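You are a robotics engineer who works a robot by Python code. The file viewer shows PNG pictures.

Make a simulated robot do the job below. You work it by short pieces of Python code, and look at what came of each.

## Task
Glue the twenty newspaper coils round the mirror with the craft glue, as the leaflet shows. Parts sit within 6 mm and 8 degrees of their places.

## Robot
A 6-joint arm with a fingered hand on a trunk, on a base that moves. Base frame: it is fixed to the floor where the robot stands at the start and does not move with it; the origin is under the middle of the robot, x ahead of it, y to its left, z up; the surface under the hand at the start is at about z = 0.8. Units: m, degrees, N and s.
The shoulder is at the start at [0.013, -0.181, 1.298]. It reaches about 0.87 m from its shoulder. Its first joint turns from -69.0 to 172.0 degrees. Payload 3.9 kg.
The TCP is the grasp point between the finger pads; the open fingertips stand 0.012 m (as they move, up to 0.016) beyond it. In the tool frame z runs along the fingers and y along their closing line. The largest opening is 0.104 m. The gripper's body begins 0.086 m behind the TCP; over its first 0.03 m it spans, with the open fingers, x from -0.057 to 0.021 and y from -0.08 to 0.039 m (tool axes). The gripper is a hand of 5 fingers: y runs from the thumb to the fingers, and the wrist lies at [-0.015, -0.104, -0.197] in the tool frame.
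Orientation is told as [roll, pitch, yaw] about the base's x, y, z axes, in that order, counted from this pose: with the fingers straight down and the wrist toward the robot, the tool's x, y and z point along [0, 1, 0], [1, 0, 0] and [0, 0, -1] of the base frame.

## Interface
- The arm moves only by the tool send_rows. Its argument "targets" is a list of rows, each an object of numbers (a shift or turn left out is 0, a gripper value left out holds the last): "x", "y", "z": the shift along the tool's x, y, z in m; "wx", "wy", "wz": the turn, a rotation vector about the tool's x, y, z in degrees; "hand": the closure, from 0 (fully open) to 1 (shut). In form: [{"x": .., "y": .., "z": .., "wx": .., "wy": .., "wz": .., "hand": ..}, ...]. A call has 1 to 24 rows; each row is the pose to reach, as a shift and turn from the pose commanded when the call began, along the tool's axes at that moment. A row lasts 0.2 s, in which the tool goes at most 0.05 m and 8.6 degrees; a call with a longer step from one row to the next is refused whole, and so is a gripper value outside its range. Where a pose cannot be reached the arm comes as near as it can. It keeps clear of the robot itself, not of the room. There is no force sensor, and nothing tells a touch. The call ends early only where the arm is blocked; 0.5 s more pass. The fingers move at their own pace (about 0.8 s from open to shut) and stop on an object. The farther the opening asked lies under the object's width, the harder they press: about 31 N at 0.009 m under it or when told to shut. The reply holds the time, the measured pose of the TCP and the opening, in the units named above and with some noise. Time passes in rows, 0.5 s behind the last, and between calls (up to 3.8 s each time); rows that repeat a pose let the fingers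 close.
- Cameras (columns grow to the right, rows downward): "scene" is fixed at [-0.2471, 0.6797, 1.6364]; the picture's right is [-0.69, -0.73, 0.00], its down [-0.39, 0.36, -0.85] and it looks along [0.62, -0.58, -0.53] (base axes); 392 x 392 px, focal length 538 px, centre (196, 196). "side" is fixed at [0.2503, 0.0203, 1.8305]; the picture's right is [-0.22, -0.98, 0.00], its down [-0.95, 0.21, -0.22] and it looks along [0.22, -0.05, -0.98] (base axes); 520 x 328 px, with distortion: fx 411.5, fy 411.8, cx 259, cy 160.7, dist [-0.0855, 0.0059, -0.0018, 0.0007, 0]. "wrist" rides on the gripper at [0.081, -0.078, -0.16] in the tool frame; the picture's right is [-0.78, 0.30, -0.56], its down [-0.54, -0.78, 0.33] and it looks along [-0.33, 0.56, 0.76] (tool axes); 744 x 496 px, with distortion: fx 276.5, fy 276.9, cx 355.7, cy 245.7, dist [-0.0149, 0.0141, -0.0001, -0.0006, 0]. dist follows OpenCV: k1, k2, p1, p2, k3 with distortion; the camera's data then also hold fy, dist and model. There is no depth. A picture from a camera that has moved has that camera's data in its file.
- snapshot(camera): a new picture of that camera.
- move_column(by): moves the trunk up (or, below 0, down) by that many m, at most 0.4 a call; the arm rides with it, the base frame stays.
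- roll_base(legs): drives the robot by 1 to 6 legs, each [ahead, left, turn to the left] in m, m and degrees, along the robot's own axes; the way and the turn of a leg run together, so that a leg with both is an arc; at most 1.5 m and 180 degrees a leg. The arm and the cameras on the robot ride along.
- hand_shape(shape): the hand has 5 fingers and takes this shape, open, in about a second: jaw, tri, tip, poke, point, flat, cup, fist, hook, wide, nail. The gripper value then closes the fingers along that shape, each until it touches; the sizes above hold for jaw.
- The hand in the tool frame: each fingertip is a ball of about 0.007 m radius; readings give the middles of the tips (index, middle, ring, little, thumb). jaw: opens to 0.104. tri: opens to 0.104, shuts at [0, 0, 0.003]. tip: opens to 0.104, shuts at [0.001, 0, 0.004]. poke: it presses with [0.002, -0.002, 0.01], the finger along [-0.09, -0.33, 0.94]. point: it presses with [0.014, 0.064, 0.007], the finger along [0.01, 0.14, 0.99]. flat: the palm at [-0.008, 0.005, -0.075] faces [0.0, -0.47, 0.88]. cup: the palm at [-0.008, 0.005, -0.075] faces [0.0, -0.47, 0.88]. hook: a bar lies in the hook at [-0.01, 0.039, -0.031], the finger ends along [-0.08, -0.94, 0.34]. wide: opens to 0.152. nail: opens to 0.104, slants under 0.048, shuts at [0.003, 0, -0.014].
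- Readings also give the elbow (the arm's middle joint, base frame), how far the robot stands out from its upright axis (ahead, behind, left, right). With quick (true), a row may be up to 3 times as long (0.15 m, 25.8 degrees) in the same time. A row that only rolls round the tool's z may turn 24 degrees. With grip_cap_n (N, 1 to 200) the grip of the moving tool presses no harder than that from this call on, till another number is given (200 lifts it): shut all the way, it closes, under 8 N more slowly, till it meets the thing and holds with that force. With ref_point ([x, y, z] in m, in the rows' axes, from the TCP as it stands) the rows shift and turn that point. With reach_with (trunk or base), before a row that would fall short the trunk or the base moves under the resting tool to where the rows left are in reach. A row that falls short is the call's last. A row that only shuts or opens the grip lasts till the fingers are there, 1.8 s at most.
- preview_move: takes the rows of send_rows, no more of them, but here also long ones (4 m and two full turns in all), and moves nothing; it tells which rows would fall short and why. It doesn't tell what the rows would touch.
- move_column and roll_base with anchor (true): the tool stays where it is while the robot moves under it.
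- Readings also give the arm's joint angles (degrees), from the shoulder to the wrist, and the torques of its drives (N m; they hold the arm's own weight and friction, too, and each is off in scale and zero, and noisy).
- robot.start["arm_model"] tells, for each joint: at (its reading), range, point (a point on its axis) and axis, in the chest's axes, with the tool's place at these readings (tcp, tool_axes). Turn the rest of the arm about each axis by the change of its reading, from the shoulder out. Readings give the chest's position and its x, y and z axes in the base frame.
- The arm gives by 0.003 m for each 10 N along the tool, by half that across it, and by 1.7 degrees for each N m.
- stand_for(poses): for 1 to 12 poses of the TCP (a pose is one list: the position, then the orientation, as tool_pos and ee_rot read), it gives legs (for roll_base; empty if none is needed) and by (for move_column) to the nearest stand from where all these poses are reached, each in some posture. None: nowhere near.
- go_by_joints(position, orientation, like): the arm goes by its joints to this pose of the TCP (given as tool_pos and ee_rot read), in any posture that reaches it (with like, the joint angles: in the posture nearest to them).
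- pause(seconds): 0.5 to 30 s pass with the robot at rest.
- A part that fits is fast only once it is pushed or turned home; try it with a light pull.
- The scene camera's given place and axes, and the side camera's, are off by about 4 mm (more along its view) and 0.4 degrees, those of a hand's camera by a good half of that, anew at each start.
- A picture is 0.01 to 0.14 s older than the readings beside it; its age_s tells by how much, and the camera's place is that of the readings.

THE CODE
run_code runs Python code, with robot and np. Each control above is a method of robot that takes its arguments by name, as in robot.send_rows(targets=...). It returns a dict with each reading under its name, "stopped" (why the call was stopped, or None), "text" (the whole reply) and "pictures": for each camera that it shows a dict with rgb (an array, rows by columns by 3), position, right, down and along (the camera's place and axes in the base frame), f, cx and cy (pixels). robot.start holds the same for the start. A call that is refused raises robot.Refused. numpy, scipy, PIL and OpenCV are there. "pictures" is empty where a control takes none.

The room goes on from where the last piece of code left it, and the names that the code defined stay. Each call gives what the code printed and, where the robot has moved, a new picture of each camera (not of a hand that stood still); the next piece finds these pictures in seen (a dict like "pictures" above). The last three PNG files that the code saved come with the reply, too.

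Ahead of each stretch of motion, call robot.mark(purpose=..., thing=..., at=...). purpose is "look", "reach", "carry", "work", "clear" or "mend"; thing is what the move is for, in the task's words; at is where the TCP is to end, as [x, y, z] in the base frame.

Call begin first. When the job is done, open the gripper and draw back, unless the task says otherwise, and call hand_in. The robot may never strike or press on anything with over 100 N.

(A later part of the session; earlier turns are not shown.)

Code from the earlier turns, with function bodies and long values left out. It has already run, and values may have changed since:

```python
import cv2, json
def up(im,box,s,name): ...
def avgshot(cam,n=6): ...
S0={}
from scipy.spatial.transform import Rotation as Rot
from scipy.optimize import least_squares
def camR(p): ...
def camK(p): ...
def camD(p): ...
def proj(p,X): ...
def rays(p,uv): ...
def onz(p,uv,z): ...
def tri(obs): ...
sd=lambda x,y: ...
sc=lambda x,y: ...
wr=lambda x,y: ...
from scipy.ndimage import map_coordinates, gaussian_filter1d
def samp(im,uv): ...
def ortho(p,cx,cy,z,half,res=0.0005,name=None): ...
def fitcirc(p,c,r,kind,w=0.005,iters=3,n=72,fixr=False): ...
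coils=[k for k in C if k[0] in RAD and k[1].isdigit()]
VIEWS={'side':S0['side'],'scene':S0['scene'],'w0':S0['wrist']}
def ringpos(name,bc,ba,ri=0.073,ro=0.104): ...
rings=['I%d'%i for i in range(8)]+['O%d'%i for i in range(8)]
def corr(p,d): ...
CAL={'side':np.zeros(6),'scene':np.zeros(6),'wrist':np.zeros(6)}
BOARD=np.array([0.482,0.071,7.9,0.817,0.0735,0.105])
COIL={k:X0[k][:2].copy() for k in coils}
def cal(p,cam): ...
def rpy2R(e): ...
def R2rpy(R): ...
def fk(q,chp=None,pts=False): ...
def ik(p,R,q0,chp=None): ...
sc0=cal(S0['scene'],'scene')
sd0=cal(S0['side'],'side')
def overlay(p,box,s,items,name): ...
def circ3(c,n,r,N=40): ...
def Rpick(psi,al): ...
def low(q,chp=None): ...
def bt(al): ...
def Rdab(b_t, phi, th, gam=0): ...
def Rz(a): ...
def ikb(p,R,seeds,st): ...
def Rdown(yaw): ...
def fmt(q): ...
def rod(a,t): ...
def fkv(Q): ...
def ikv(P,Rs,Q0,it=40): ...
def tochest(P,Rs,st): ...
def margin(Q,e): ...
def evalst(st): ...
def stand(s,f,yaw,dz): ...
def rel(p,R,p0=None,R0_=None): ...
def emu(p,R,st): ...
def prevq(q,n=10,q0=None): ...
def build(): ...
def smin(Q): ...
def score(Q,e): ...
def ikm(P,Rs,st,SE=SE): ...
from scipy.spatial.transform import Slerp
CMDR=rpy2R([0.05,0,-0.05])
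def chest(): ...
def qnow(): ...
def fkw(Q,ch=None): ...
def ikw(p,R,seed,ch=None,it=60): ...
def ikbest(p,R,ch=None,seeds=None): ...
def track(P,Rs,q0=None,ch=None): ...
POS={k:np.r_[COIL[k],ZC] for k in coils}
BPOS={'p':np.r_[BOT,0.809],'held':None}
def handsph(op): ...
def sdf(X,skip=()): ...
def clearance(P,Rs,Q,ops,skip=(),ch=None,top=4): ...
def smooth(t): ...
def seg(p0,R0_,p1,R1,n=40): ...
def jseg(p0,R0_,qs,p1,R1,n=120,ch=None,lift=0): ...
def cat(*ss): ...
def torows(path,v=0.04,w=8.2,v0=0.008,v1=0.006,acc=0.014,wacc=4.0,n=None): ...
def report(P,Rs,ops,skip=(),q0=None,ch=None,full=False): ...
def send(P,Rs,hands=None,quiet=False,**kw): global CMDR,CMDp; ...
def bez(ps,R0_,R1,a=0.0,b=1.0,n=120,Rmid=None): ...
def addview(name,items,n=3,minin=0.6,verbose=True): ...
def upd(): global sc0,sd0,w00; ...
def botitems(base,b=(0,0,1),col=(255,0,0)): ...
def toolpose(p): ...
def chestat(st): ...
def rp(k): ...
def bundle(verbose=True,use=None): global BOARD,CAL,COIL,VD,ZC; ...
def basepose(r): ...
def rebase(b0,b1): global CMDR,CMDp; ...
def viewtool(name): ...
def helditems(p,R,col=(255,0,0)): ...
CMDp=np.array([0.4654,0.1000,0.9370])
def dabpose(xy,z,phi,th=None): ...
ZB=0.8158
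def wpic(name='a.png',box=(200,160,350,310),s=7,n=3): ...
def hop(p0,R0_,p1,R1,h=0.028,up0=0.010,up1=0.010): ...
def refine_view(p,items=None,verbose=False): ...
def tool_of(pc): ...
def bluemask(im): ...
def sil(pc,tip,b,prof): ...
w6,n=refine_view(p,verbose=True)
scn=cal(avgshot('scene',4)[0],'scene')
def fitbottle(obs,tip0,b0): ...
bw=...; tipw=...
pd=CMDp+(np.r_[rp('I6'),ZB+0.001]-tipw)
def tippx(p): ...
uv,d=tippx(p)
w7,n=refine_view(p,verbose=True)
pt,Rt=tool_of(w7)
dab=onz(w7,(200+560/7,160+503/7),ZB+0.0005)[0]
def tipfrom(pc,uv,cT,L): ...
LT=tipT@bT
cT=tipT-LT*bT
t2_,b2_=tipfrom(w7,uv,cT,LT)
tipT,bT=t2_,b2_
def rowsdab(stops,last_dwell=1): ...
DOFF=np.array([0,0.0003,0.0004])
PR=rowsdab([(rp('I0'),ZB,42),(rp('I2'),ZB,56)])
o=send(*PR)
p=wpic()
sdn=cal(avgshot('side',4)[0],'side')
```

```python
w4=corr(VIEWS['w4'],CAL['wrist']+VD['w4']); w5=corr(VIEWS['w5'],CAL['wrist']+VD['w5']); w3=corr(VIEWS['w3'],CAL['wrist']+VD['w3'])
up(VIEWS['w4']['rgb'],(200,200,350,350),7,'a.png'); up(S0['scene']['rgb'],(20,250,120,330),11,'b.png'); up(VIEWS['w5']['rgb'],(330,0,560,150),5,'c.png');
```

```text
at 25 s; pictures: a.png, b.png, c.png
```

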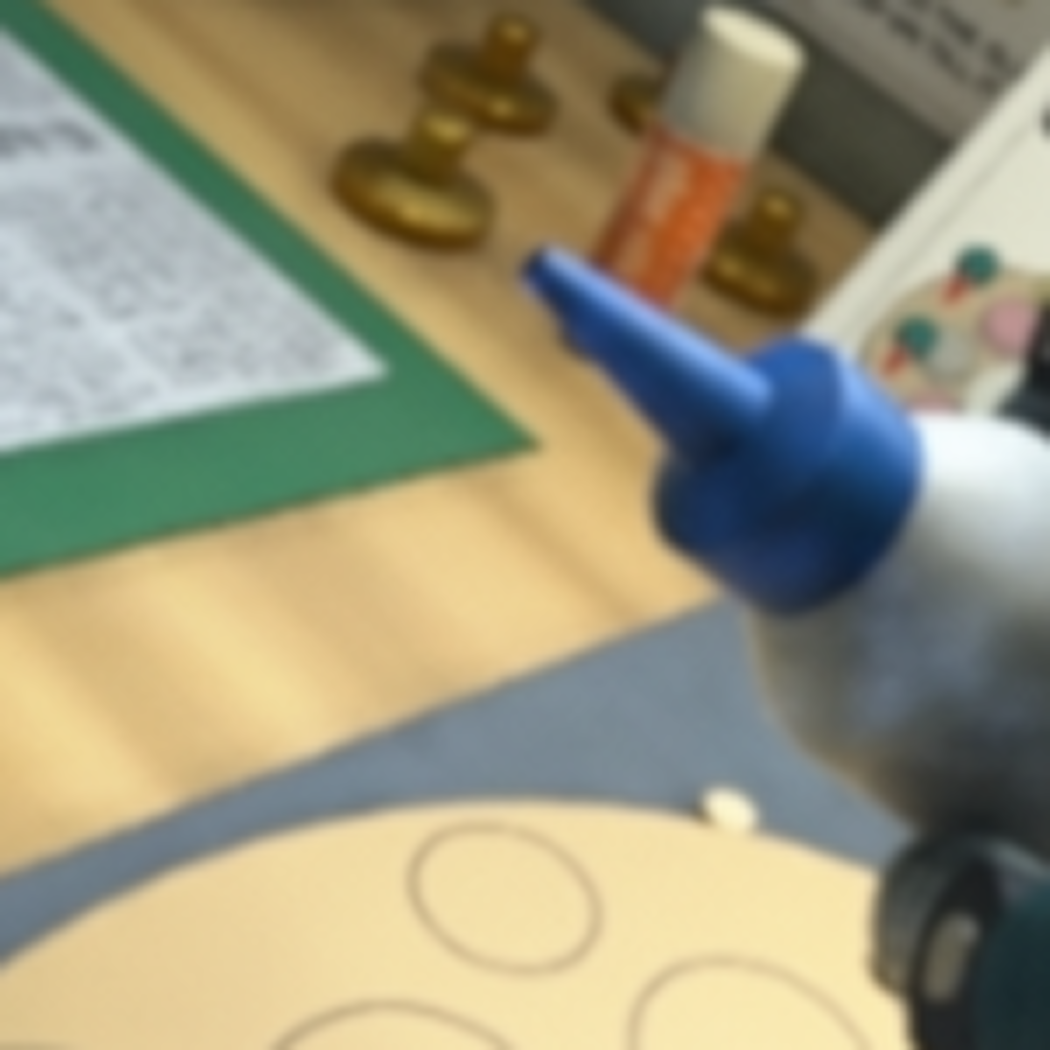

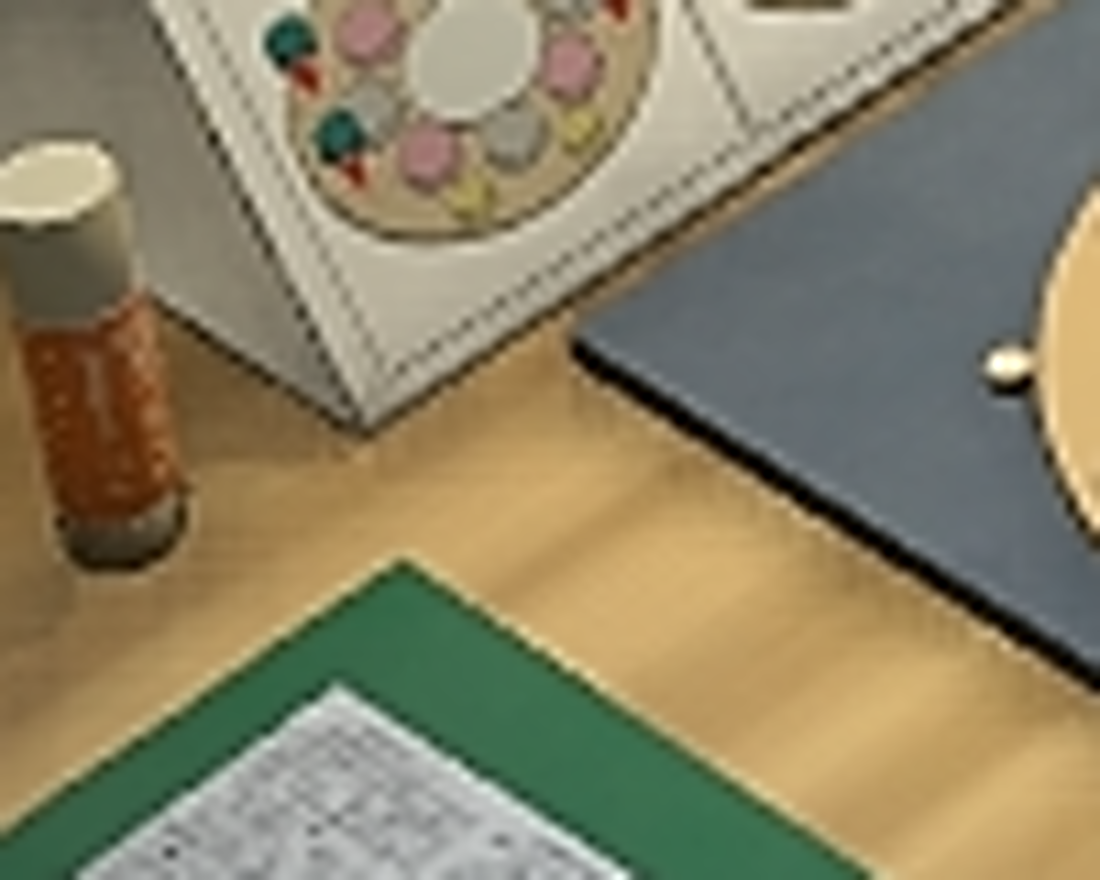

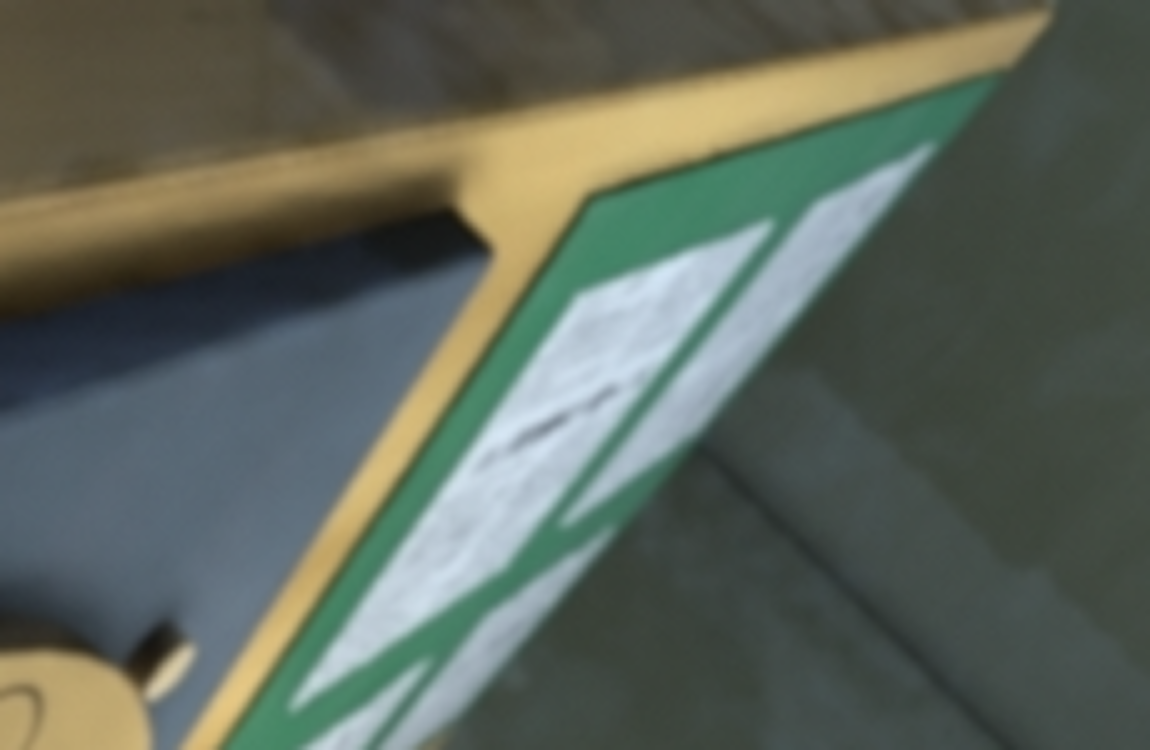

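```python
Xg,e=tri([(w4,np.array([200+540/7,200+443/7])),(sc0,np.array([20+403/11,250+558/11])),(sd0,np.array([388/3,420/3]))]); print('green corner',Xg,e)
Xm,e=tri([(w5,np.array([330+494/5,252/5])),(sc0,sc(538,1030)),(sd0,sd(234,997))]); print('mat corner top',Xm,e)
d=rays(w5,(330+453/5,208/5))[0]; t=((Xm-w5['position'])[:2]@d[:2])/(d[:2]@d[:2]); print('mat corner bottom',w5['position']+d*t)
Xn,e=tri([(w5,np.array([330+588/5,197/5])),(sd0,np.array([487/3,740/3]))]); print('green near',Xn,e)
X,e=tri([(w1:=corr(VIEWS['w1'],CAL['wrist']+VD['w1']),np.array([522,527])/2),(sd0,sd(1133,66)),(sc0,sc(830,56)),(cal(S0['wrist'],'wrist'),wr(1073,367)+[.5,0])]); print('tip0',X,e)
print(onz(w4,(200+740/7,200+595/7),Xm[2]),onz(w4,(200,200+880/7),Xm[2]))
```

```text
green corner [0.6073 0.2922 0.8022] [array([ 0.1, -0.1]), array([0.2, 0.1]), array([-0.1, -0.1])]
mat corner top [0.3224 0.1881 0.8091] [array([-0.5,  0.9]), array([-0.2,  0. ]), array([0.1, 0.3])]
mat corner bottom [0.3216 0.1883 0.8012]
green near [0.3187 0.2527 0.8001] [array([-0.2,  0.3]), array([0. , 0.1])]
tip0 [ 0.6529 -0.3297  0.9359] [array([-0.6, -1. ]), array([ 0.1, -0.2]), array([0.1, 0.3]), array([-0.4,  0. ])]
[[0.613  0.2299 0.8091]] [[0.447  0.2068 0.8091]]
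at 25 s; pictures: none, as the robot has not moved
```

```python
ZT=0.801; ZM=0.809; HB=0.127; TS=np.array([0.565,0.2545])
def Rup(b_t,psi):
    z=np.array([0,0,1.]); zp=z-b_t*(z@b_t); zp/=np.linalg.norm(zp); d=np.array([np.cos(np.radians(psi)),np.sin(np.radians(psi)),0])
    return np.c_[z,d,np.cross(z,d)]@np.c_[b_t,zp,np.cross(b_t,zp)].T
def standpose(xy,zbase,psi):
    tip,b=BPOS['held']; R=Rup(b,psi); return np.r_[xy,zbase+HB]-R@tip,R
_sdf=sdf
def sdf(X,skip=()):
    D=_sdf(X,skip)
    a=np.radians(8.25); u=X[:,0]*np.cos(a)+X[:,1]*np.sin(a); v=-X[:,0]*np.sin(a)+X[:,1]*np.cos(a)
    def box(*d): d=np.stack(d); return np.where(d.max(0)>0,np.linalg.norm(np.maximum(d,0),axis=0),d.max(0))
    if 'table' in D: D['table']=np.minimum(box(0.335-u,X[:,2]-ZT),box(0.346-u,v-.14,-0.456-v,X[:,2]-ZM))
    return D
PSIT=97
for psi in (85,90,97,105):
    p_,R_=standpose(TS,ZT,psi); print(psi,ikbest(p_,R_,seeds=[[20,20,70,90,-48,0]]),p_)
ps,Rs_=standpose(TS,ZT+0.012,PSIT); qs,_=ikbest(ps,Rs_,seeds=[[20,20,70,90,-48,0]])
def bez_j(ps,R0_,R1,q0,q1,a=0.05,b=0.92,n=120):
    P,_=bez(ps,R0_,R1,n=n); s=np.r_[0,np.cumsum(np.linalg.norm(np.diff(P,axis=0),axis=1))]; u=np.clip((s/s[-1]-a)/(b-a),0,1)
    _,Rj=jseg(ps[0],R0_,[q0,q1],ps[-1],R1,n=60); return P,Slerp(np.linspace(0,1,60),Rot.from_matrix(Rj))(u).as_matrix()
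PR=torows(bez_j([CMDp,CMDp+[0,0,.06],ps+[0,0,.07],ps],CMDR,Rs_,qnow(),qs,0.07,0.9),v0=0.006,v1=0.004); Q=report(*PR,0.033,full=True)
```

```text
85 (array([ 10.0958,   5.7254,  84.8221,  48.1063, -34.729 ,  29.364 ]), np.float64(26.176336126448728)) [0.5663 0.253  0.8581]
90 (array([ 12.2248,   8.3173,  82.4734,  56.4467, -38.5681,  22.6221]), np.float64(33.951870986799186)) [0.5664 0.2531 0.8581]
97 (array([ 15.9344,  11.2433,  77.6656,  66.3138, -44.5125,  13.7818]), np.float64(42.72997281360379)) [0.5665 0.2533 0.8581]
105 (array([ 21.3142,  13.4714,  69.9165,  74.7511, -52.1703,   4.3317]), np.float64(49.41405652898248)) [0.5667 0.2535 0.8581]
rows 25 ikerr 0.0000 qend [ 15.  11.  80.  64. -45.  17.] j1min 11 margin 22 smin 57 dq [ 2.  0.  2.  2.  1. 10.]
  clear [(8.5, 'table', 'b6', 24), (12.6, 'board', 'b0', 0), (55.0, 'card', 'h7', 24), (69.8, 'stick', 'h0', 24)]
[[   0.4957    0.1846    0.8826  -10.       11.      112.       55.      -44.     -150.    ]
 [   0.4966    0.1854    0.8867   -9.       11.      113.       54.      -45.     -143.    ]
 [   0.4981    0.187     0.8922   -8.       11.      114.       52.      -46.     -133.    ]
 [   0.5002    0.189     0.8973   -7.       11.      115.       51.      -47.     -123.    ]
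 [   0.5028    0.1915    0.902    -6.       11.      115.       50.      -49.     -114.    ]
 [   0.5058    0.1943    0.9061   -4.       11.      115.       50.      -50.     -105.    ]
 [   0.5091    0.1976    0.9098   -3.       11.      115.       49.      -51.      -95.    ]
 [   0.5127    0.201     0.9129   -1.       11.      114.       49.      -52.      -87.    ]
 [   0.5165    0.2047    0.9154    0.       11.      113.       49.      -52.      -78.    ]
 [   0.5205    0.2086    0.9173    2.       11.      112.       49.      -53.      -70.    ]
 [   0.5246    0.2126    0.9186    4.       11.      110.       49.      -53.      -62.    ]
 [   0.5287    0.2166    0.9194    5.       12.      109.       50.      -53.      -54.    ]
 [   0.5329    0.2207    0.9196    6.       12.      107.       50.      -53.      -47.    ]
 [   0.5371    0.2247    0.9192    8.       12.      105.       51.      -53.      -39.    ]
 [   0.5413    0.2288    0.9181    9.       12.      103.       52.      -53.      -32.    ]
 [   0.5453    0.2327    0.9165   10.       12.      100.       53.      -52.      -25.    ]
 [   0.5491    0.2364    0.9141   11.       12.       98.       54.      -52.      -19.    ]
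 [   0.5527    0.2399    0.9111   12.       12.       96.       55.      -51.      -12.    ]
 [   0.556     0.243     0.9075   13.       12.       93.       56.      -50.       -6.    ]
 [   0.5589    0.2458    0.9032   14.       12.       91.       57.      -49.        0.    ]
 [   0.5613    0.2482    0.8985   14.       12.       89.       59.      -49.        6.    ]
 [   0.5633    0.2501    0.8933   14.       12.       87.       60.      -48.       12.    ]
 [   0.5647    0.2514    0.8882   15.       12.       85.       62.      -47.       17.    ]
 [   0.5659    0.2526    0.8811   15.       12.       83.       63.      -46.       19.    ]
 [   0.5665    0.2533    0.8701   15.       11.       80.       64.      -45.       17.    ]]
at 25 s; pictures: none, as the robot has not moved
```

```python
PR=torows(bez_j([CMDp,CMDp+[0,0,.055],ps+[0,0,.06],ps],CMDR,Rs_,qnow(),qs,0.07,0.9),v0=0.007,v1=0.005,w=8.5,wacc=8); Q=report(*PR,0.033)
robot.mark(purpose="carry",thing="craft glue",at=(ps-[0,0,.012]).round(3).tolist())
o=send(*PR); p=wpic(box=(240,200,420,380),s=5); uv,d=tippx(p); print(uv,d)
wv,n=refine_view(p,verbose=True); pt,Rt=tool_of(wv); t2_,b2_=tipfrom(wv,uv,cT,LT); print(t2_,b2_,Rt@b2_,pt+Rt@(t2_-b2_*HB))
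BPOS['held']=(t2_,b2_); it=helditems(pt,Rt)
scn=cal(avgshot('scene',4)[0],'scene'); overlay(scn,(60,220,130,310),11,it,'b.png');
```

```text
rows 24 ikerr 0.0000 qend [ 15.  11.  80.  64. -45.  17.] j1min 11 margin 22 smin 57 dq [ 2.  0.  3.  2.  1. 10.]
  clear [(8.5, 'table', 'b6', 23), (12.6, 'board', 'b0', 0), (55.0, 'card', 'h7', 23), (69.8, 'stick', 'h0', 23)]
t 30.8 pos [0.5669, 0.253, 0.8707] err [ 0.4 -0.3  0.6] [-0.4 -0.   0.1] open 0.0297 q [ 15.  11.  82.  63. -46.  18.] chest z 1.2974
[283.8169 235.3555] [-0.7367 -0.6762]
refine n 1 [-0.45  0.46 -0.16 -0.01 -0.01  0.01] res 0.02
[ 0.0634 -0.0044 -0.0294] [ 0.8977 -0.0435 -0.4384] [-0.0156 -0.0096  0.9998] [0.5664 0.2546 0.8126]
at 31 s; pictures: scene, wrist, side, a.png, b.png
```

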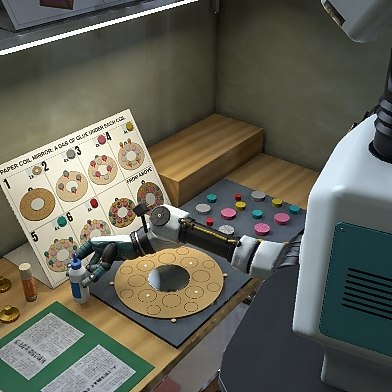

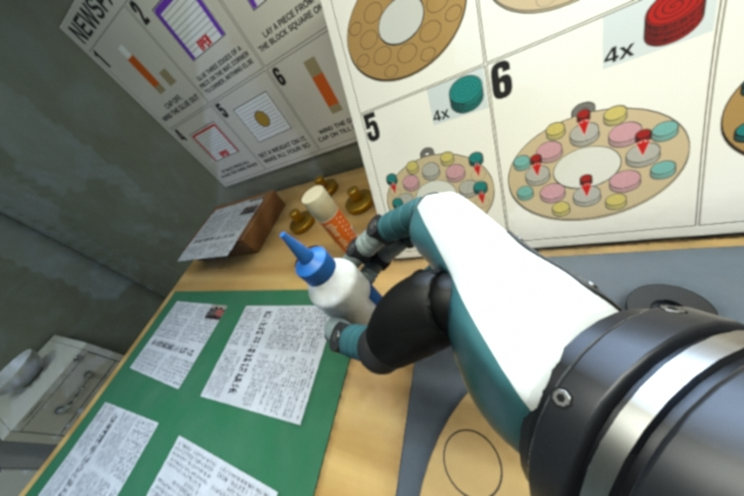

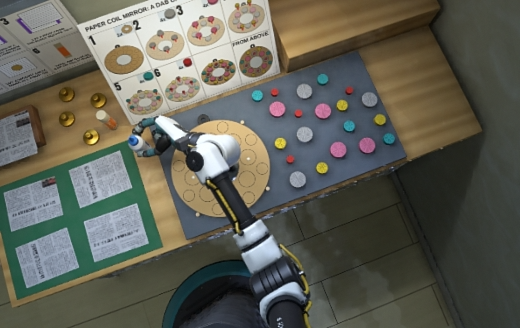

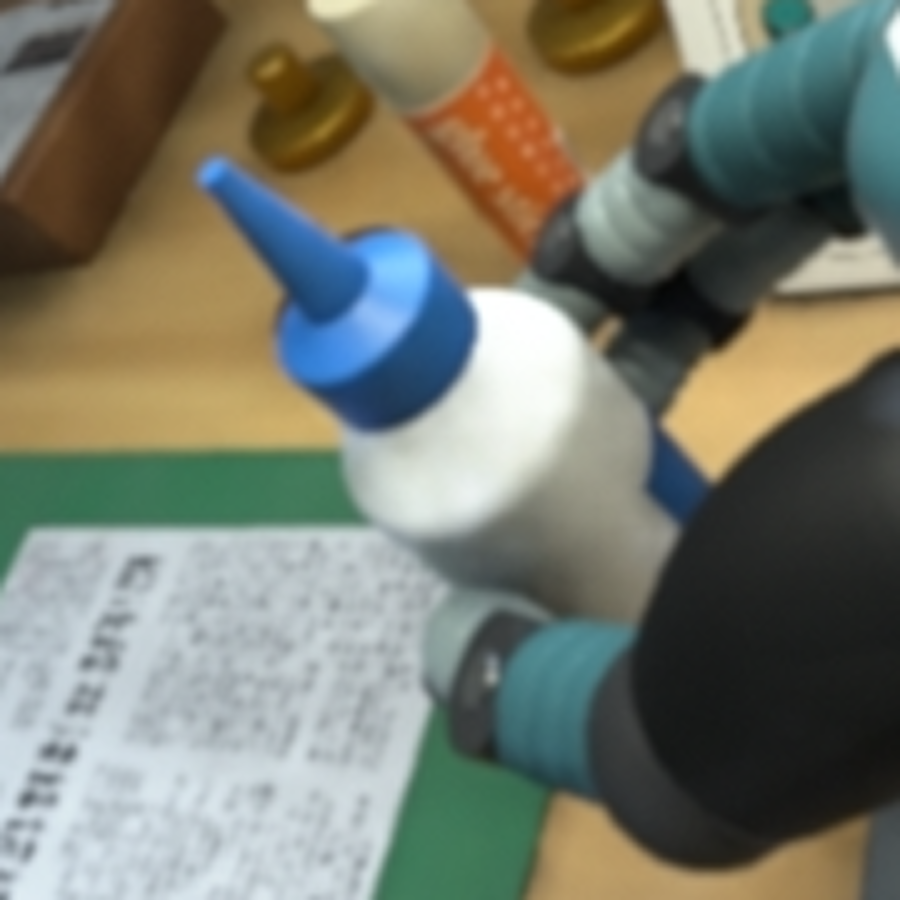

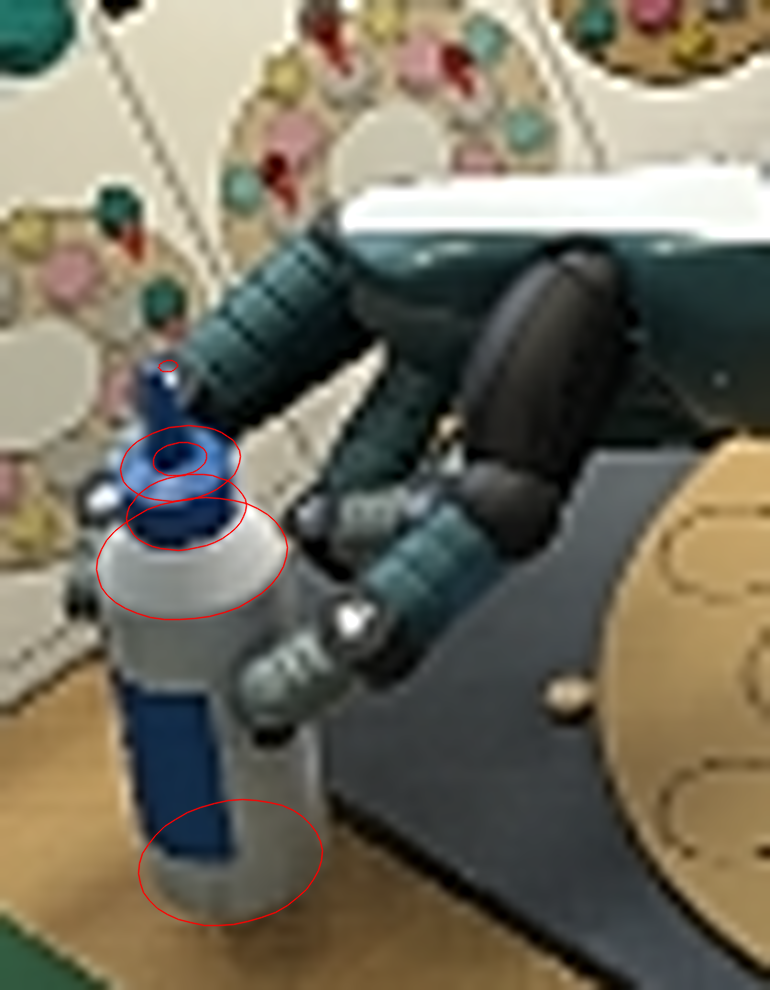

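```python
for z in (0.8165,0.8175,0.8185,0.8195):
    f=fitcirc(w4,np.r_[BOARD[:2],z],0.048,'edge',w=0.003); print(z,((f['c'][:2]-BOARD[:2])*1e3).round(2),round(f['r']*1e3,2),f['inl'])
def yawscan(xy,z,yaws,ch=None):
    return ' '.join('%d:%d'%(y,ikbest(np.r_[xy,z],Rdown(y),ch)[1]) for y in yaws)
for k in ('g1','g2','g3','g4'): print(k,COIL[k],yawscan(COIL[k],.822,range(-60,81,20)))
for k in ('I0','I2','I4','I6'): print(k,rp(k),yawscan(rp(k),.829,range(-40,121,20)))
```

```text
0.8165 [2.26 0.46] 48.51 0.7638888888888888
0.8175 [1.44 0.3 ] 48.29 0.7638888888888888
0.8185 [0.62 0.14] 48.06 0.75
0.8195 [-0.19 -0.02] 47.83 0.75
g1 [ 0.6323 -0.1827] -60:68 -40:82 -20:79 0:65 20:51 40:18 60:-99 80:-99
g2 [ 0.5739 -0.3447] -60:58 -40:59 -20:47 0:35 20:-99 40:-99 60:-99 80:-99
g3 [ 0.5177 -0.1554] -60:91 -40:88 -20:82 0:69 20:55 40:54 60:56 80:48
g4 [ 0.4081 -0.1104] -60:70 -40:72 -20:61 0:44 20:24 40:13 60:19 80:42
I0 [0.5542 0.0821] -40:2 -20:11 0:26 20:44 40:62 60:73 80:76 100:61 120:37
I2 [0.4709 0.1445] -40:-40 -20:-34 0:-21 20:-2 40:20 60:39 80:50 100:50 120:20
I4 [0.4086 0.0612] -40:-23 -20:-11 0:10 20:40 40:70 60:71 80:74 100:77 120:30
I6 [ 0.4919 -0.0012] -40:29 -20:45 0:68 20:84 40:79 60:80 80:80 100:67 120:24
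at 31 s; pictures: none, as the robot has not moved
```

```python
t2_,b2_=tipfrom(wv,np.array([282.4,234.6]),cT,LT); BPOS['held']=(t2_,b2_); print(Rt@b2_,pt+Rt@(t2_-b2_*HB))
def hv(op): return float(np.clip(1-op/0.1027,0,1))
pd,Rd=standpose(TS,ZT-0.0005,PSIT); pd-=[0.0003,-0.0002,0.0004]
robot.mark(purpose="carry",thing="craft glue",at=pd.round(3).tolist())
a,b=torows(seg(CMDp,CMDR,pd,Rd),v=0.006,v0=0.004,v1=0.0015,acc=0.003)
o=send(np.r_[a,[pd,pd]],np.r_[b,[Rd,Rd]],hands=[1.0]*(len(a)+1)+[hv(0.066)]); print(o['fingertips'])
BPOS['held']=None; BPOS['p']=np.r_[TS,ZT]
p,_=avgshot('wrist',3); wv,n=refine_view(p); scn=cal(avgshot('scene',4)[0],'scene')
it=botitems(np.r_[TS,ZT+.001]); overlay(wv,(240,200,420,380),5,it,'a.png'); overlay(scn,(60,220,130,310),11,it,'b.png');
ZPICK=0.8228
def coilpose(xy,z,yaw): return np.r_[xy,z],Rdown(yaw)
pg,Rg=coilpose(COIL['g3'],ZPICK+0.028,45); qg,m=ikbest(pg,Rg)
back=-CMDR[:,2]*[1,1,0]; back/=np.linalg.norm(back)
PR=torows(bez_j([CMDp,CMDp+back*0.12+[0,0,.03],pg+[0,0.05,.07],pg],CMDR,Rg,qnow(),qg,0.1,0.92),v0=0.008,v1=0.005); Q=report(*PR,0.066,full=True)
```

```text
[-0.0083  0.0126  0.9999] [0.566  0.2533 0.8126]
t 33.0 pos [0.5665, 0.2547, 0.8569] err [ 0.3  1.2 -0.2] [-0.3 -0.1  0.4] open 0.066 q [ 16.  11.  79.  65. -45.  15.] chest z 1.2974
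[[0.0092, 0.0412, 0.0047], [-0.0069, 0.0403, 0.0045], [-0.0251, -0.0072, -0.0571], [-0.0368, -0.0084, -0.0629], [0.0, -0.0407, 0.003]]
rows 14 ikerr 0.0000 qend [-13.  64.  90.  85. -44. -35.] j1min 13 margin 44 smin 49 dq [3. 6. 5. 4. 2. 8.]
  clear [(14.7, 'bottle', 'h8', 0), (20.3, 'board', 'h26', 1), (20.3, 'table', 'h26', 0), (22.9, 'g3', 'h0', 13)]
[[  0.5676   0.2388   0.8607  15.      13.      79.      68.     -45.      15.    ]
 [  0.5684   0.2106   0.8669  13.      17.      81.      72.     -45.      15.    ]
 [  0.5677   0.185    0.872   12.      20.      85.      69.     -46.      16.    ]
 [  0.5649   0.1471   0.8785   9.      25.      90.      66.     -47.      16.    ]
 [  0.5606   0.1094   0.8839   6.      30.      93.      65.     -48.      14.    ]
 [  0.5554   0.0723   0.888    4.      36.      96.      66.     -49.      11.    ]
 [  0.5496   0.0357   0.8908   1.      42.      98.      67.     -49.       7.    ]
 [  0.5433  -0.0004   0.8921  -2.      48.      99.      69.     -48.       2.    ]
 [  0.5368  -0.0359   0.8914  -6.      54.     100.      72.     -46.      -4.    ]
 [  0.5303  -0.0708   0.8883  -9.      60.      99.      76.     -45.     -11.    ]
 [  0.5242  -0.1047   0.8813 -12.      64.      98.      79.     -44.     -19.    ]
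 [  0.5206  -0.127    0.873  -13.      65.      96.      80.     -44.     -26.    ]
 [  0.5181  -0.1472   0.8599 -13.      65.      92.      84.     -44.     -32.    ]
 [  0.5177  -0.1554   0.8508 -13.      64.      90.      85.     -44.     -35.    ]]
at 33 s; pictures: scene, wrist, side, a.png, b.png
```

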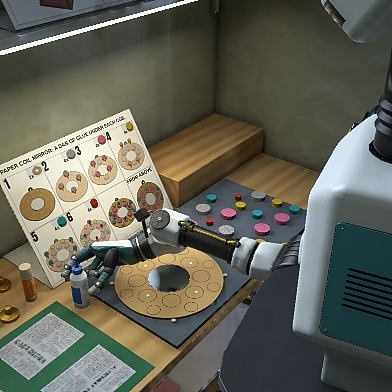

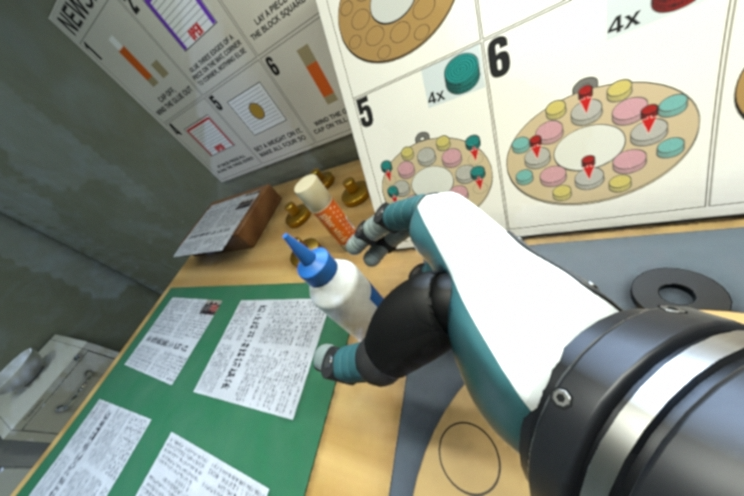

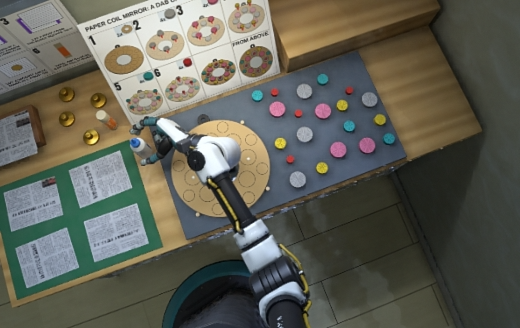

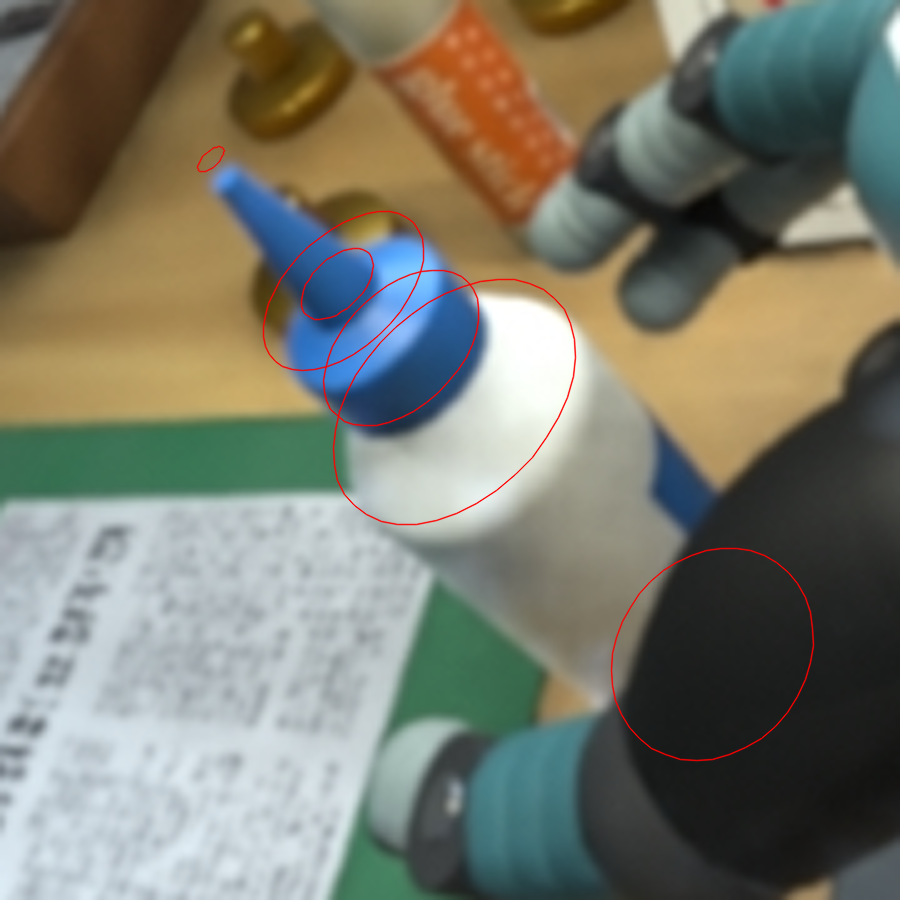

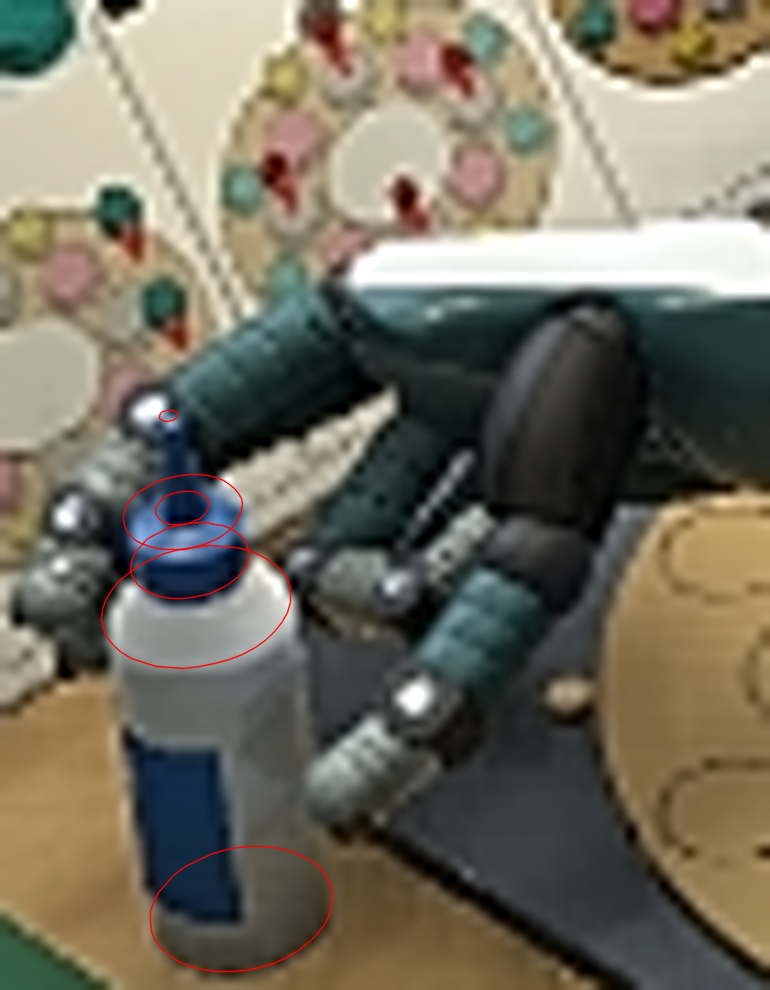

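```python
robot.mark(purpose="reach",thing="grey coil",at=np.r_[COIL['g3'],ZPICK].round(3).tolist())
PR=torows(bez_j([CMDp,CMDp+back*0.12+[0,0,.045],pg+[0,0.05,.07],pg],CMDR,Rg,qnow(),qg,0.1,0.92),v0=0.008,v1=0.005); Q=report(*PR,0.066)
o=send(*PR,hands=np.r_[[hv(.066)]*4,[hv(.058)]*(len(PR[0])-4)]); print(o['fingertips'])
p=addview('w8',coils+rings); bundle()
pt,Rt=viewtool('w8'); print('tool by view',pt,(pt-CMDp)*1e3,np.degrees(Rot.from_matrix(Rt@CMDR.T).as_rotvec()))
w8=corr(p,CAL['wrist']+VD['w8']); F=np.array(o['fingertips'])[[0,1,4]]
it=[(circ3(pt+Rt@f,w8['along'],.007),(255,0,0)) for f in F]+[(circ3(POS['g3'],[0,0,1],.02),(0,255,0))]
overlay(w8,(250,200,420,400),5,it,'a.png')
sdn=cal(avgshot('side',4)[0],'side'); scn=cal(avgshot('scene',4)[0],'scene'); it=botitems(np.r_[TS,ZT+.001]); overlay(scn,(60,240,110,310),12,it,'b.png'); overlay(sdn,(115,120,165,170),14,it,'c.png');
```

```text
rows 14 ikerr 0.0000 qend [-13.  64.  90.  85. -44. -35.] j1min 13 margin 44 smin 48 dq [3. 6. 5. 4. 2. 9.]
  clear [(14.6, 'bottle', 'h8', 0), (21.8, 'table', 'h26', 0), (22.7, 'board', 'h26', 0), (22.9, 'g3', 'h0', 13)]
t 36.3 pos [0.5165, -0.1563, 0.8522] err [-1.2 -0.9  1.4] [0.1 0.1 0.1] open 0.0582 q [-14.  66.  91.  85. -43. -33.] chest z 1.2961
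[[0.0095, 0.0363, 0.0047], [-0.0081, 0.0372, 0.0037], [-0.0244, -0.0066, -0.0545], [-0.0358, -0.0074, -0.062], [0.0008, -0.0371, 0.0027]]
w8 [('t1', [1.9, -0.4], 14.6, 0.96), ('r3', [1.5, -1.6], 9.3, 0.75), ('y1', [1.7, -2.4], 14.4, 1.0), ('t4', [1.0, -2.1], 14.2, 0.82), ('g3', [0.7, -1.2], 20.1, 1.0), ('y3', [0.8, -0.7], 14.3, 1.0), ('r4', [0.4, -1.1], 9.2, 1.0), ('g4', [0.1, -1.0], 20.1, 1.0), ('y4', [0.2, -1.4], 14.1, 1.0), ('p3', [0.3, -1.9], 20.2, 0.82), ('I0', [0.8, -0.3], 20.5, 1.0), ('I1', [0.5, -0.2], 20.5, 0.72), ('I4', [-0.1, -0.7], 20.5, 1.0), ('I5', [0.2, -0.6], 20.5, 1.0), ('I6', [0.4, -0.8], 20.6, 1.0), ('I7', [0.7, -0.4], 20.6, 1.0), ('O0', [0.6, -0.1], 14.5, 1.0), ('O4', [-0.0, -0.8], 14.5, 1.0), ('O5', [0.3, -0.8], 14.5, 1.0), ('O6', [0.8, -0.6], 14.5, 1.0), ('O7', [1.0, -0.2], 14.5, 1.0)]
CAL wrist [ 0.7249  1.3338  2.1029  0.1664 -0.0791 -0.1095] [0.614  0.606  1.0261 0.0696 0.0614 0.0615]
BOARD [0.4817 0.0717 8.209  0.8159 0.0736 0.1055] +- [0.001  0.0009 0.0694 0.0008 0.0002 0.0002] ZC 0.8228127572866965
w3 22 rms 0.06 [0.2376 0.1408 0.5644 0.0099 0.0577 0.0164]
w4 10 rms 0.07 [-0.3435 -0.0868 -0.5031  0.0048 -0.0002 -0.0013]
w5 8 rms 0.09 [ 0.0772  0.645  -0.0183  0.0161 -0.0278 -0.0777]
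w8 21 rms 0.08 [-0.5204 -0.5375  0.8225  0.026  -0.0666  0.0702]
tool by view [ 0.5169 -0.1561  0.8517] [-0.7366 -0.6613  0.8829] [ 0.1394 -0.0613  0.0313]
at 36 s; pictures: scene, wrist, side, a.png, b.png, c.png
```

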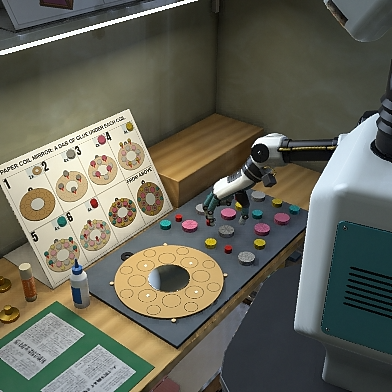

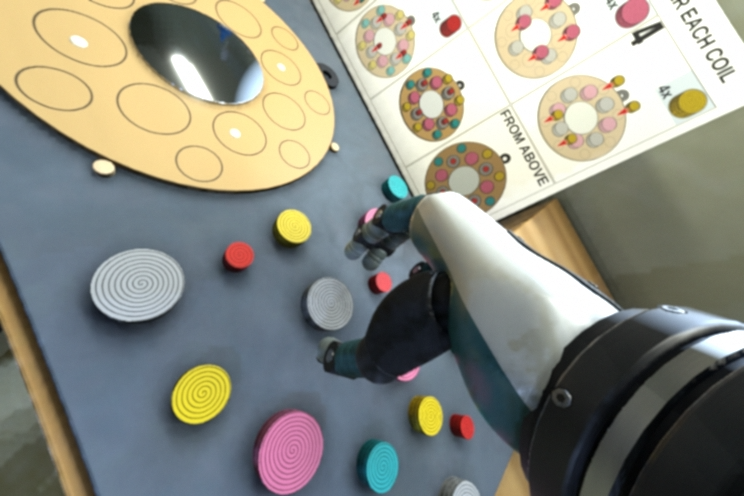

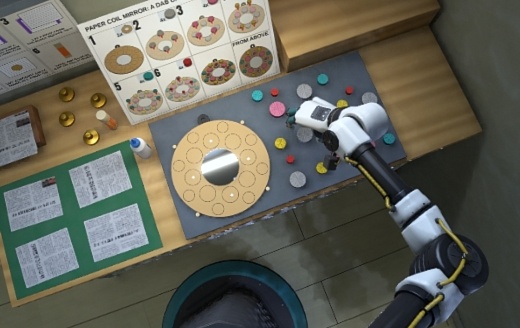

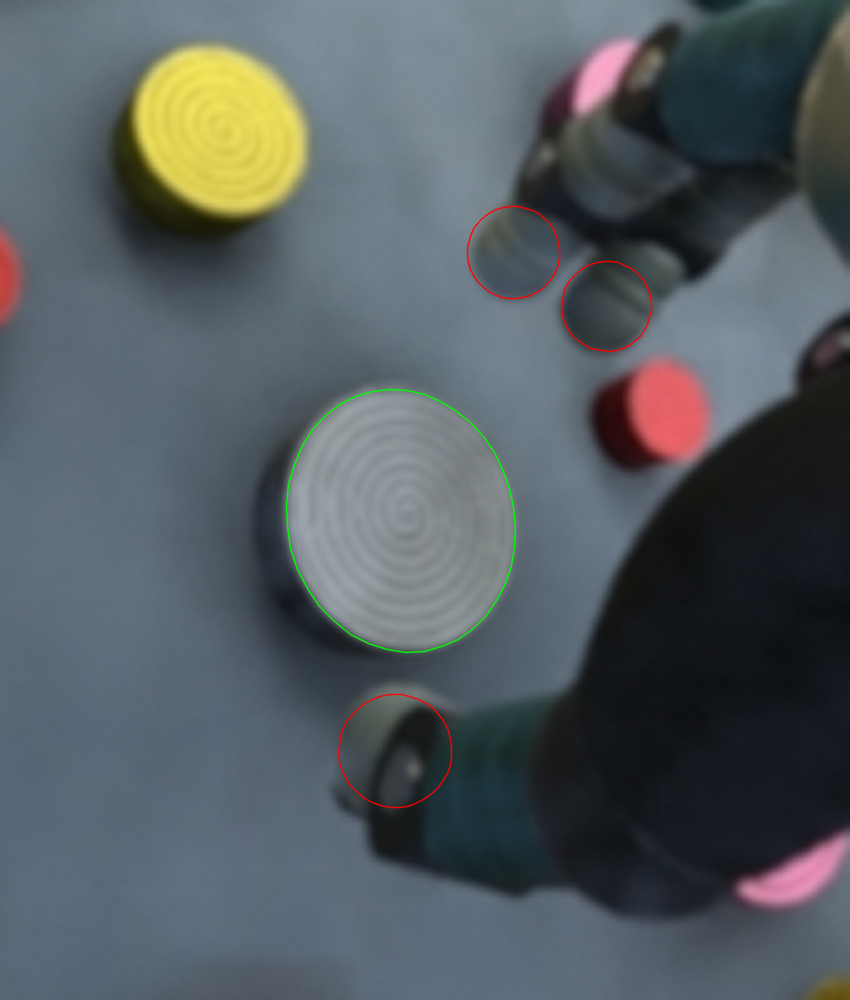

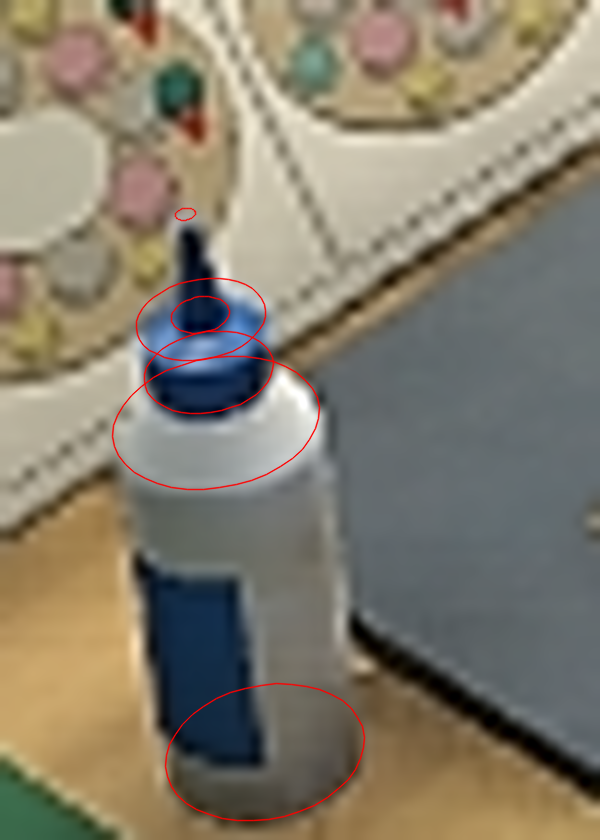

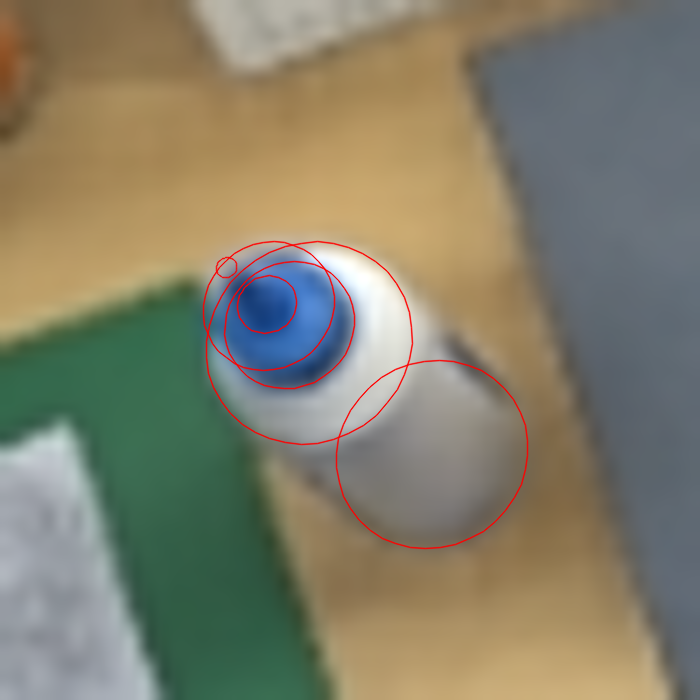

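```python
TS=np.array([0.5642,0.2540]); BPOS['p']=np.r_[TS,ZT]; HB=0.126; ZB=0.8157
err=pt-CMDp
pg=np.r_[COIL['g3'],ZPICK]-err
a,b=torows(seg(CMDp,CMDR,pg,Rg),v=0.012,v0=0.006,v1=0.003,acc=0.005)
o=send(np.r_[a,[pg]],np.r_[b,[Rg]],hands=[hv(.056)]*len(a)+[1.0],grip_cap_n=8); print(o['fingertips'])
def inhand(k,show=None,prior=None):
    p,_=avgshot('wrist',3); wv,n=refine_view(p,[x for x in rings+coils if x!=k]); pt,Rt=tool_of(wv)
    c0=pt+Rt@(np.array([0,0,0.]) if prior is None else prior)
    return p,wv,pt,Rt
p,wv,pt,Rt=inhand('g3'); print((pt-CMDp)*1e3)
f=fitcirc(wv,POS['g3'],0.02,'top',w=0.005); print(f, Rt.T@(f['c']-pt))
F=np.array(o['fingertips'])[[0,1,4]]
it=[(circ3(pt+Rt@x,wv['along'],.007),(255,0,0)) for x in F]+[(circ3(POS['g3'],[0,0,1],.02),(0,255,0))]
overlay(wv,(270,220,420,380),6,it,'a.png');
```

```text
t 39.1 pos [0.5181, -0.1563, 0.8224] err [-0.5 -1.6  0.5] [ 0.  -0.1  0.1] open 0.0345 q [ -9.  58.  86.  81. -47. -38.] chest z 1.2962
[[0.0079, 0.0223, 0.0037], [-0.0086, 0.0229, 0.0036], [-0.0249, -0.0069, -0.06], [-0.0365, -0.0068, -0.0667], [0.0002, -0.0269, 0.0027]]
[-0.5981 -0.9374  0.8916]
{'c': array([ 0.5178, -0.1564,  0.8228]), 'r': np.float64(0.02003586474543059), 'uv': array([351.0447, 298.3399]), 'inl': 0.9027777777777778, 'rms': 0.00024234818369151846} [-0.0004 -0.0007 -0.    ]
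at 39 s; pictures: scene, wrist, side, a.png
```

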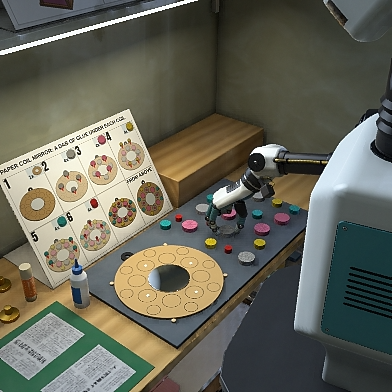

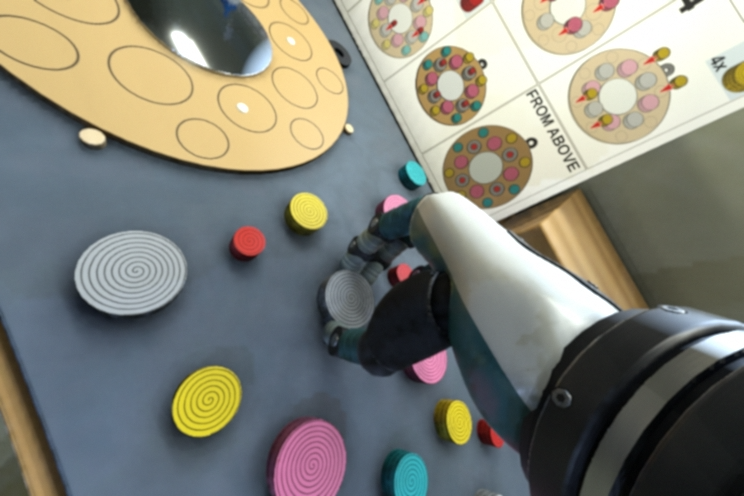

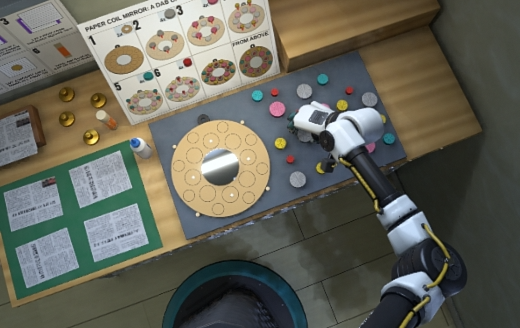

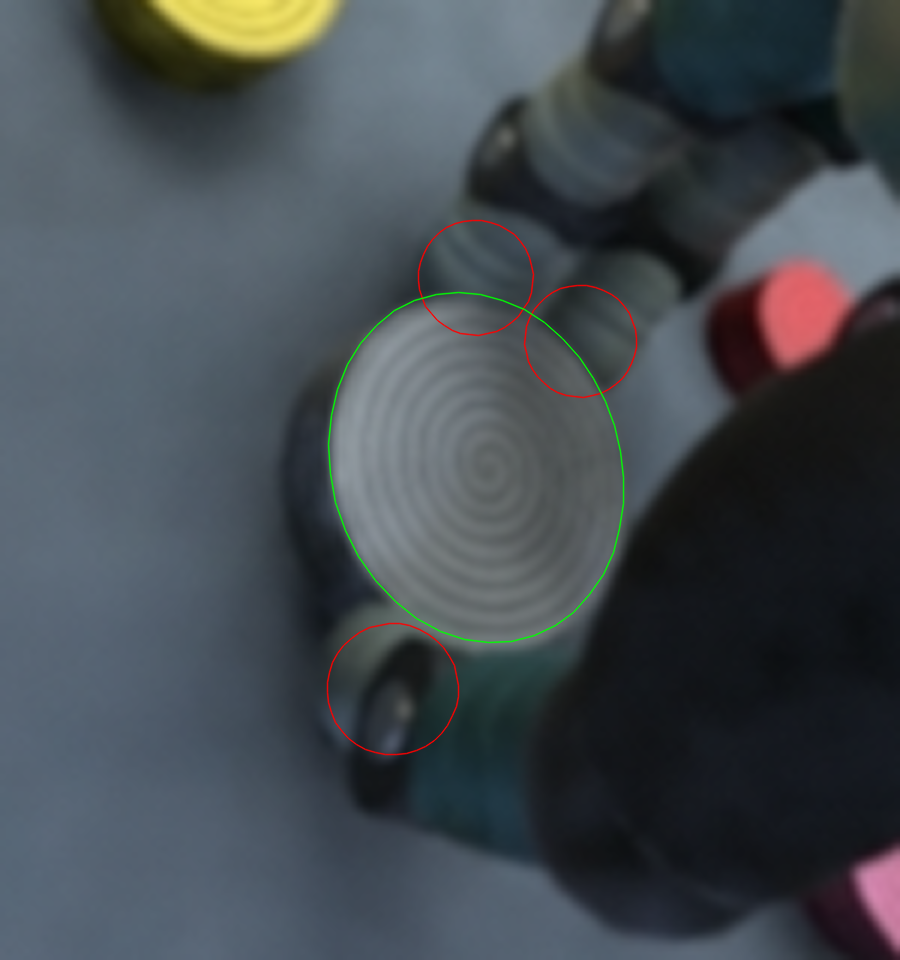

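```python
OFFH=Rt.T@(f['c']-pt); HC=0.014
def placepose(xy,ztop,yaw,off):
    R=Rdown(yaw); return np.r_[xy,ztop]-R@off,R
del POS['g3']
pp,Rp=placepose(rp('I0'),ZB+HC+0.006,72,OFFH)
PR=torows(hop(CMDp,CMDR,pp,Rp,h=0.03,up0=0.016,up1=0.008),v=0.04,v0=0.007,v1=0.004,acc=0.011); Q=report(*PR,0.037)
robot.mark(purpose="carry",thing="grey coil",at=(pp-[0,0,.006]).round(3).tolist())
o=send(*PR); print(o['fingertips'])
p,wv,pt,Rt=inhand('g3'); print((pt-CMDp)*1e3)
c0=pt+Rt@OFFH; f=fitcirc(wv,c0,0.02,'top',w=0.005); print(f, Rt.T@(f['c']-pt), (f['c'][:2]-rp('I0'))*1e3)
it=[(circ3(c0,[0,0,1],.02),(0,255,0)),(circ3(c0-[0,0,HC],[0,0,1],.02),(255,255,0)),(circ3(np.r_[rp('I0'),ZB],[0,0,1],.0204),(255,0,0))]
overlay(wv,(270,220,420,380),6,it,'a.png');
```

```text
rows 10 ikerr 0.0000 qend [ 21.  23.  82.  51. -81. -53.] j1min 23 margin 33 smin 54 dq [6. 7. 3. 5. 8. 4.]
  clear [(6.5, 'board', 'h0', 9), (11.4, 'table', 'h0', 0), (19.5, 'r3', 'h4', 0), (24.5, 'y3', 'h0', 1)]
t 41.6 pos [0.5563, 0.0842, 0.837] err [1.9 1.2 1.3] [-0.3 -0.1  0. ] open 0.0333 q [ 21.  22.  83.  51. -81. -52.] chest z 1.2969
[[0.0069, 0.0217, 0.0037], [-0.0086, 0.0229, 0.0036], [-0.0252, -0.0051, -0.0643], [-0.0373, -0.0046, -0.0705], [0.0002, -0.0269, 0.0027]]
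[0.9336 0.0967 1.0512]
{'c': array([0.5556, 0.0817, 0.8368]), 'r': np.float64(0.0198056593255865), 'uv': array([351.0803, 299.3357]), 'inl': 0.75, 'rms': 0.0004053943643476318} [-0.0007 -0.0013 -0.    ] [ 1.0053 -0.5814]
at 42 s; pictures: scene, wrist, side, a.png
```

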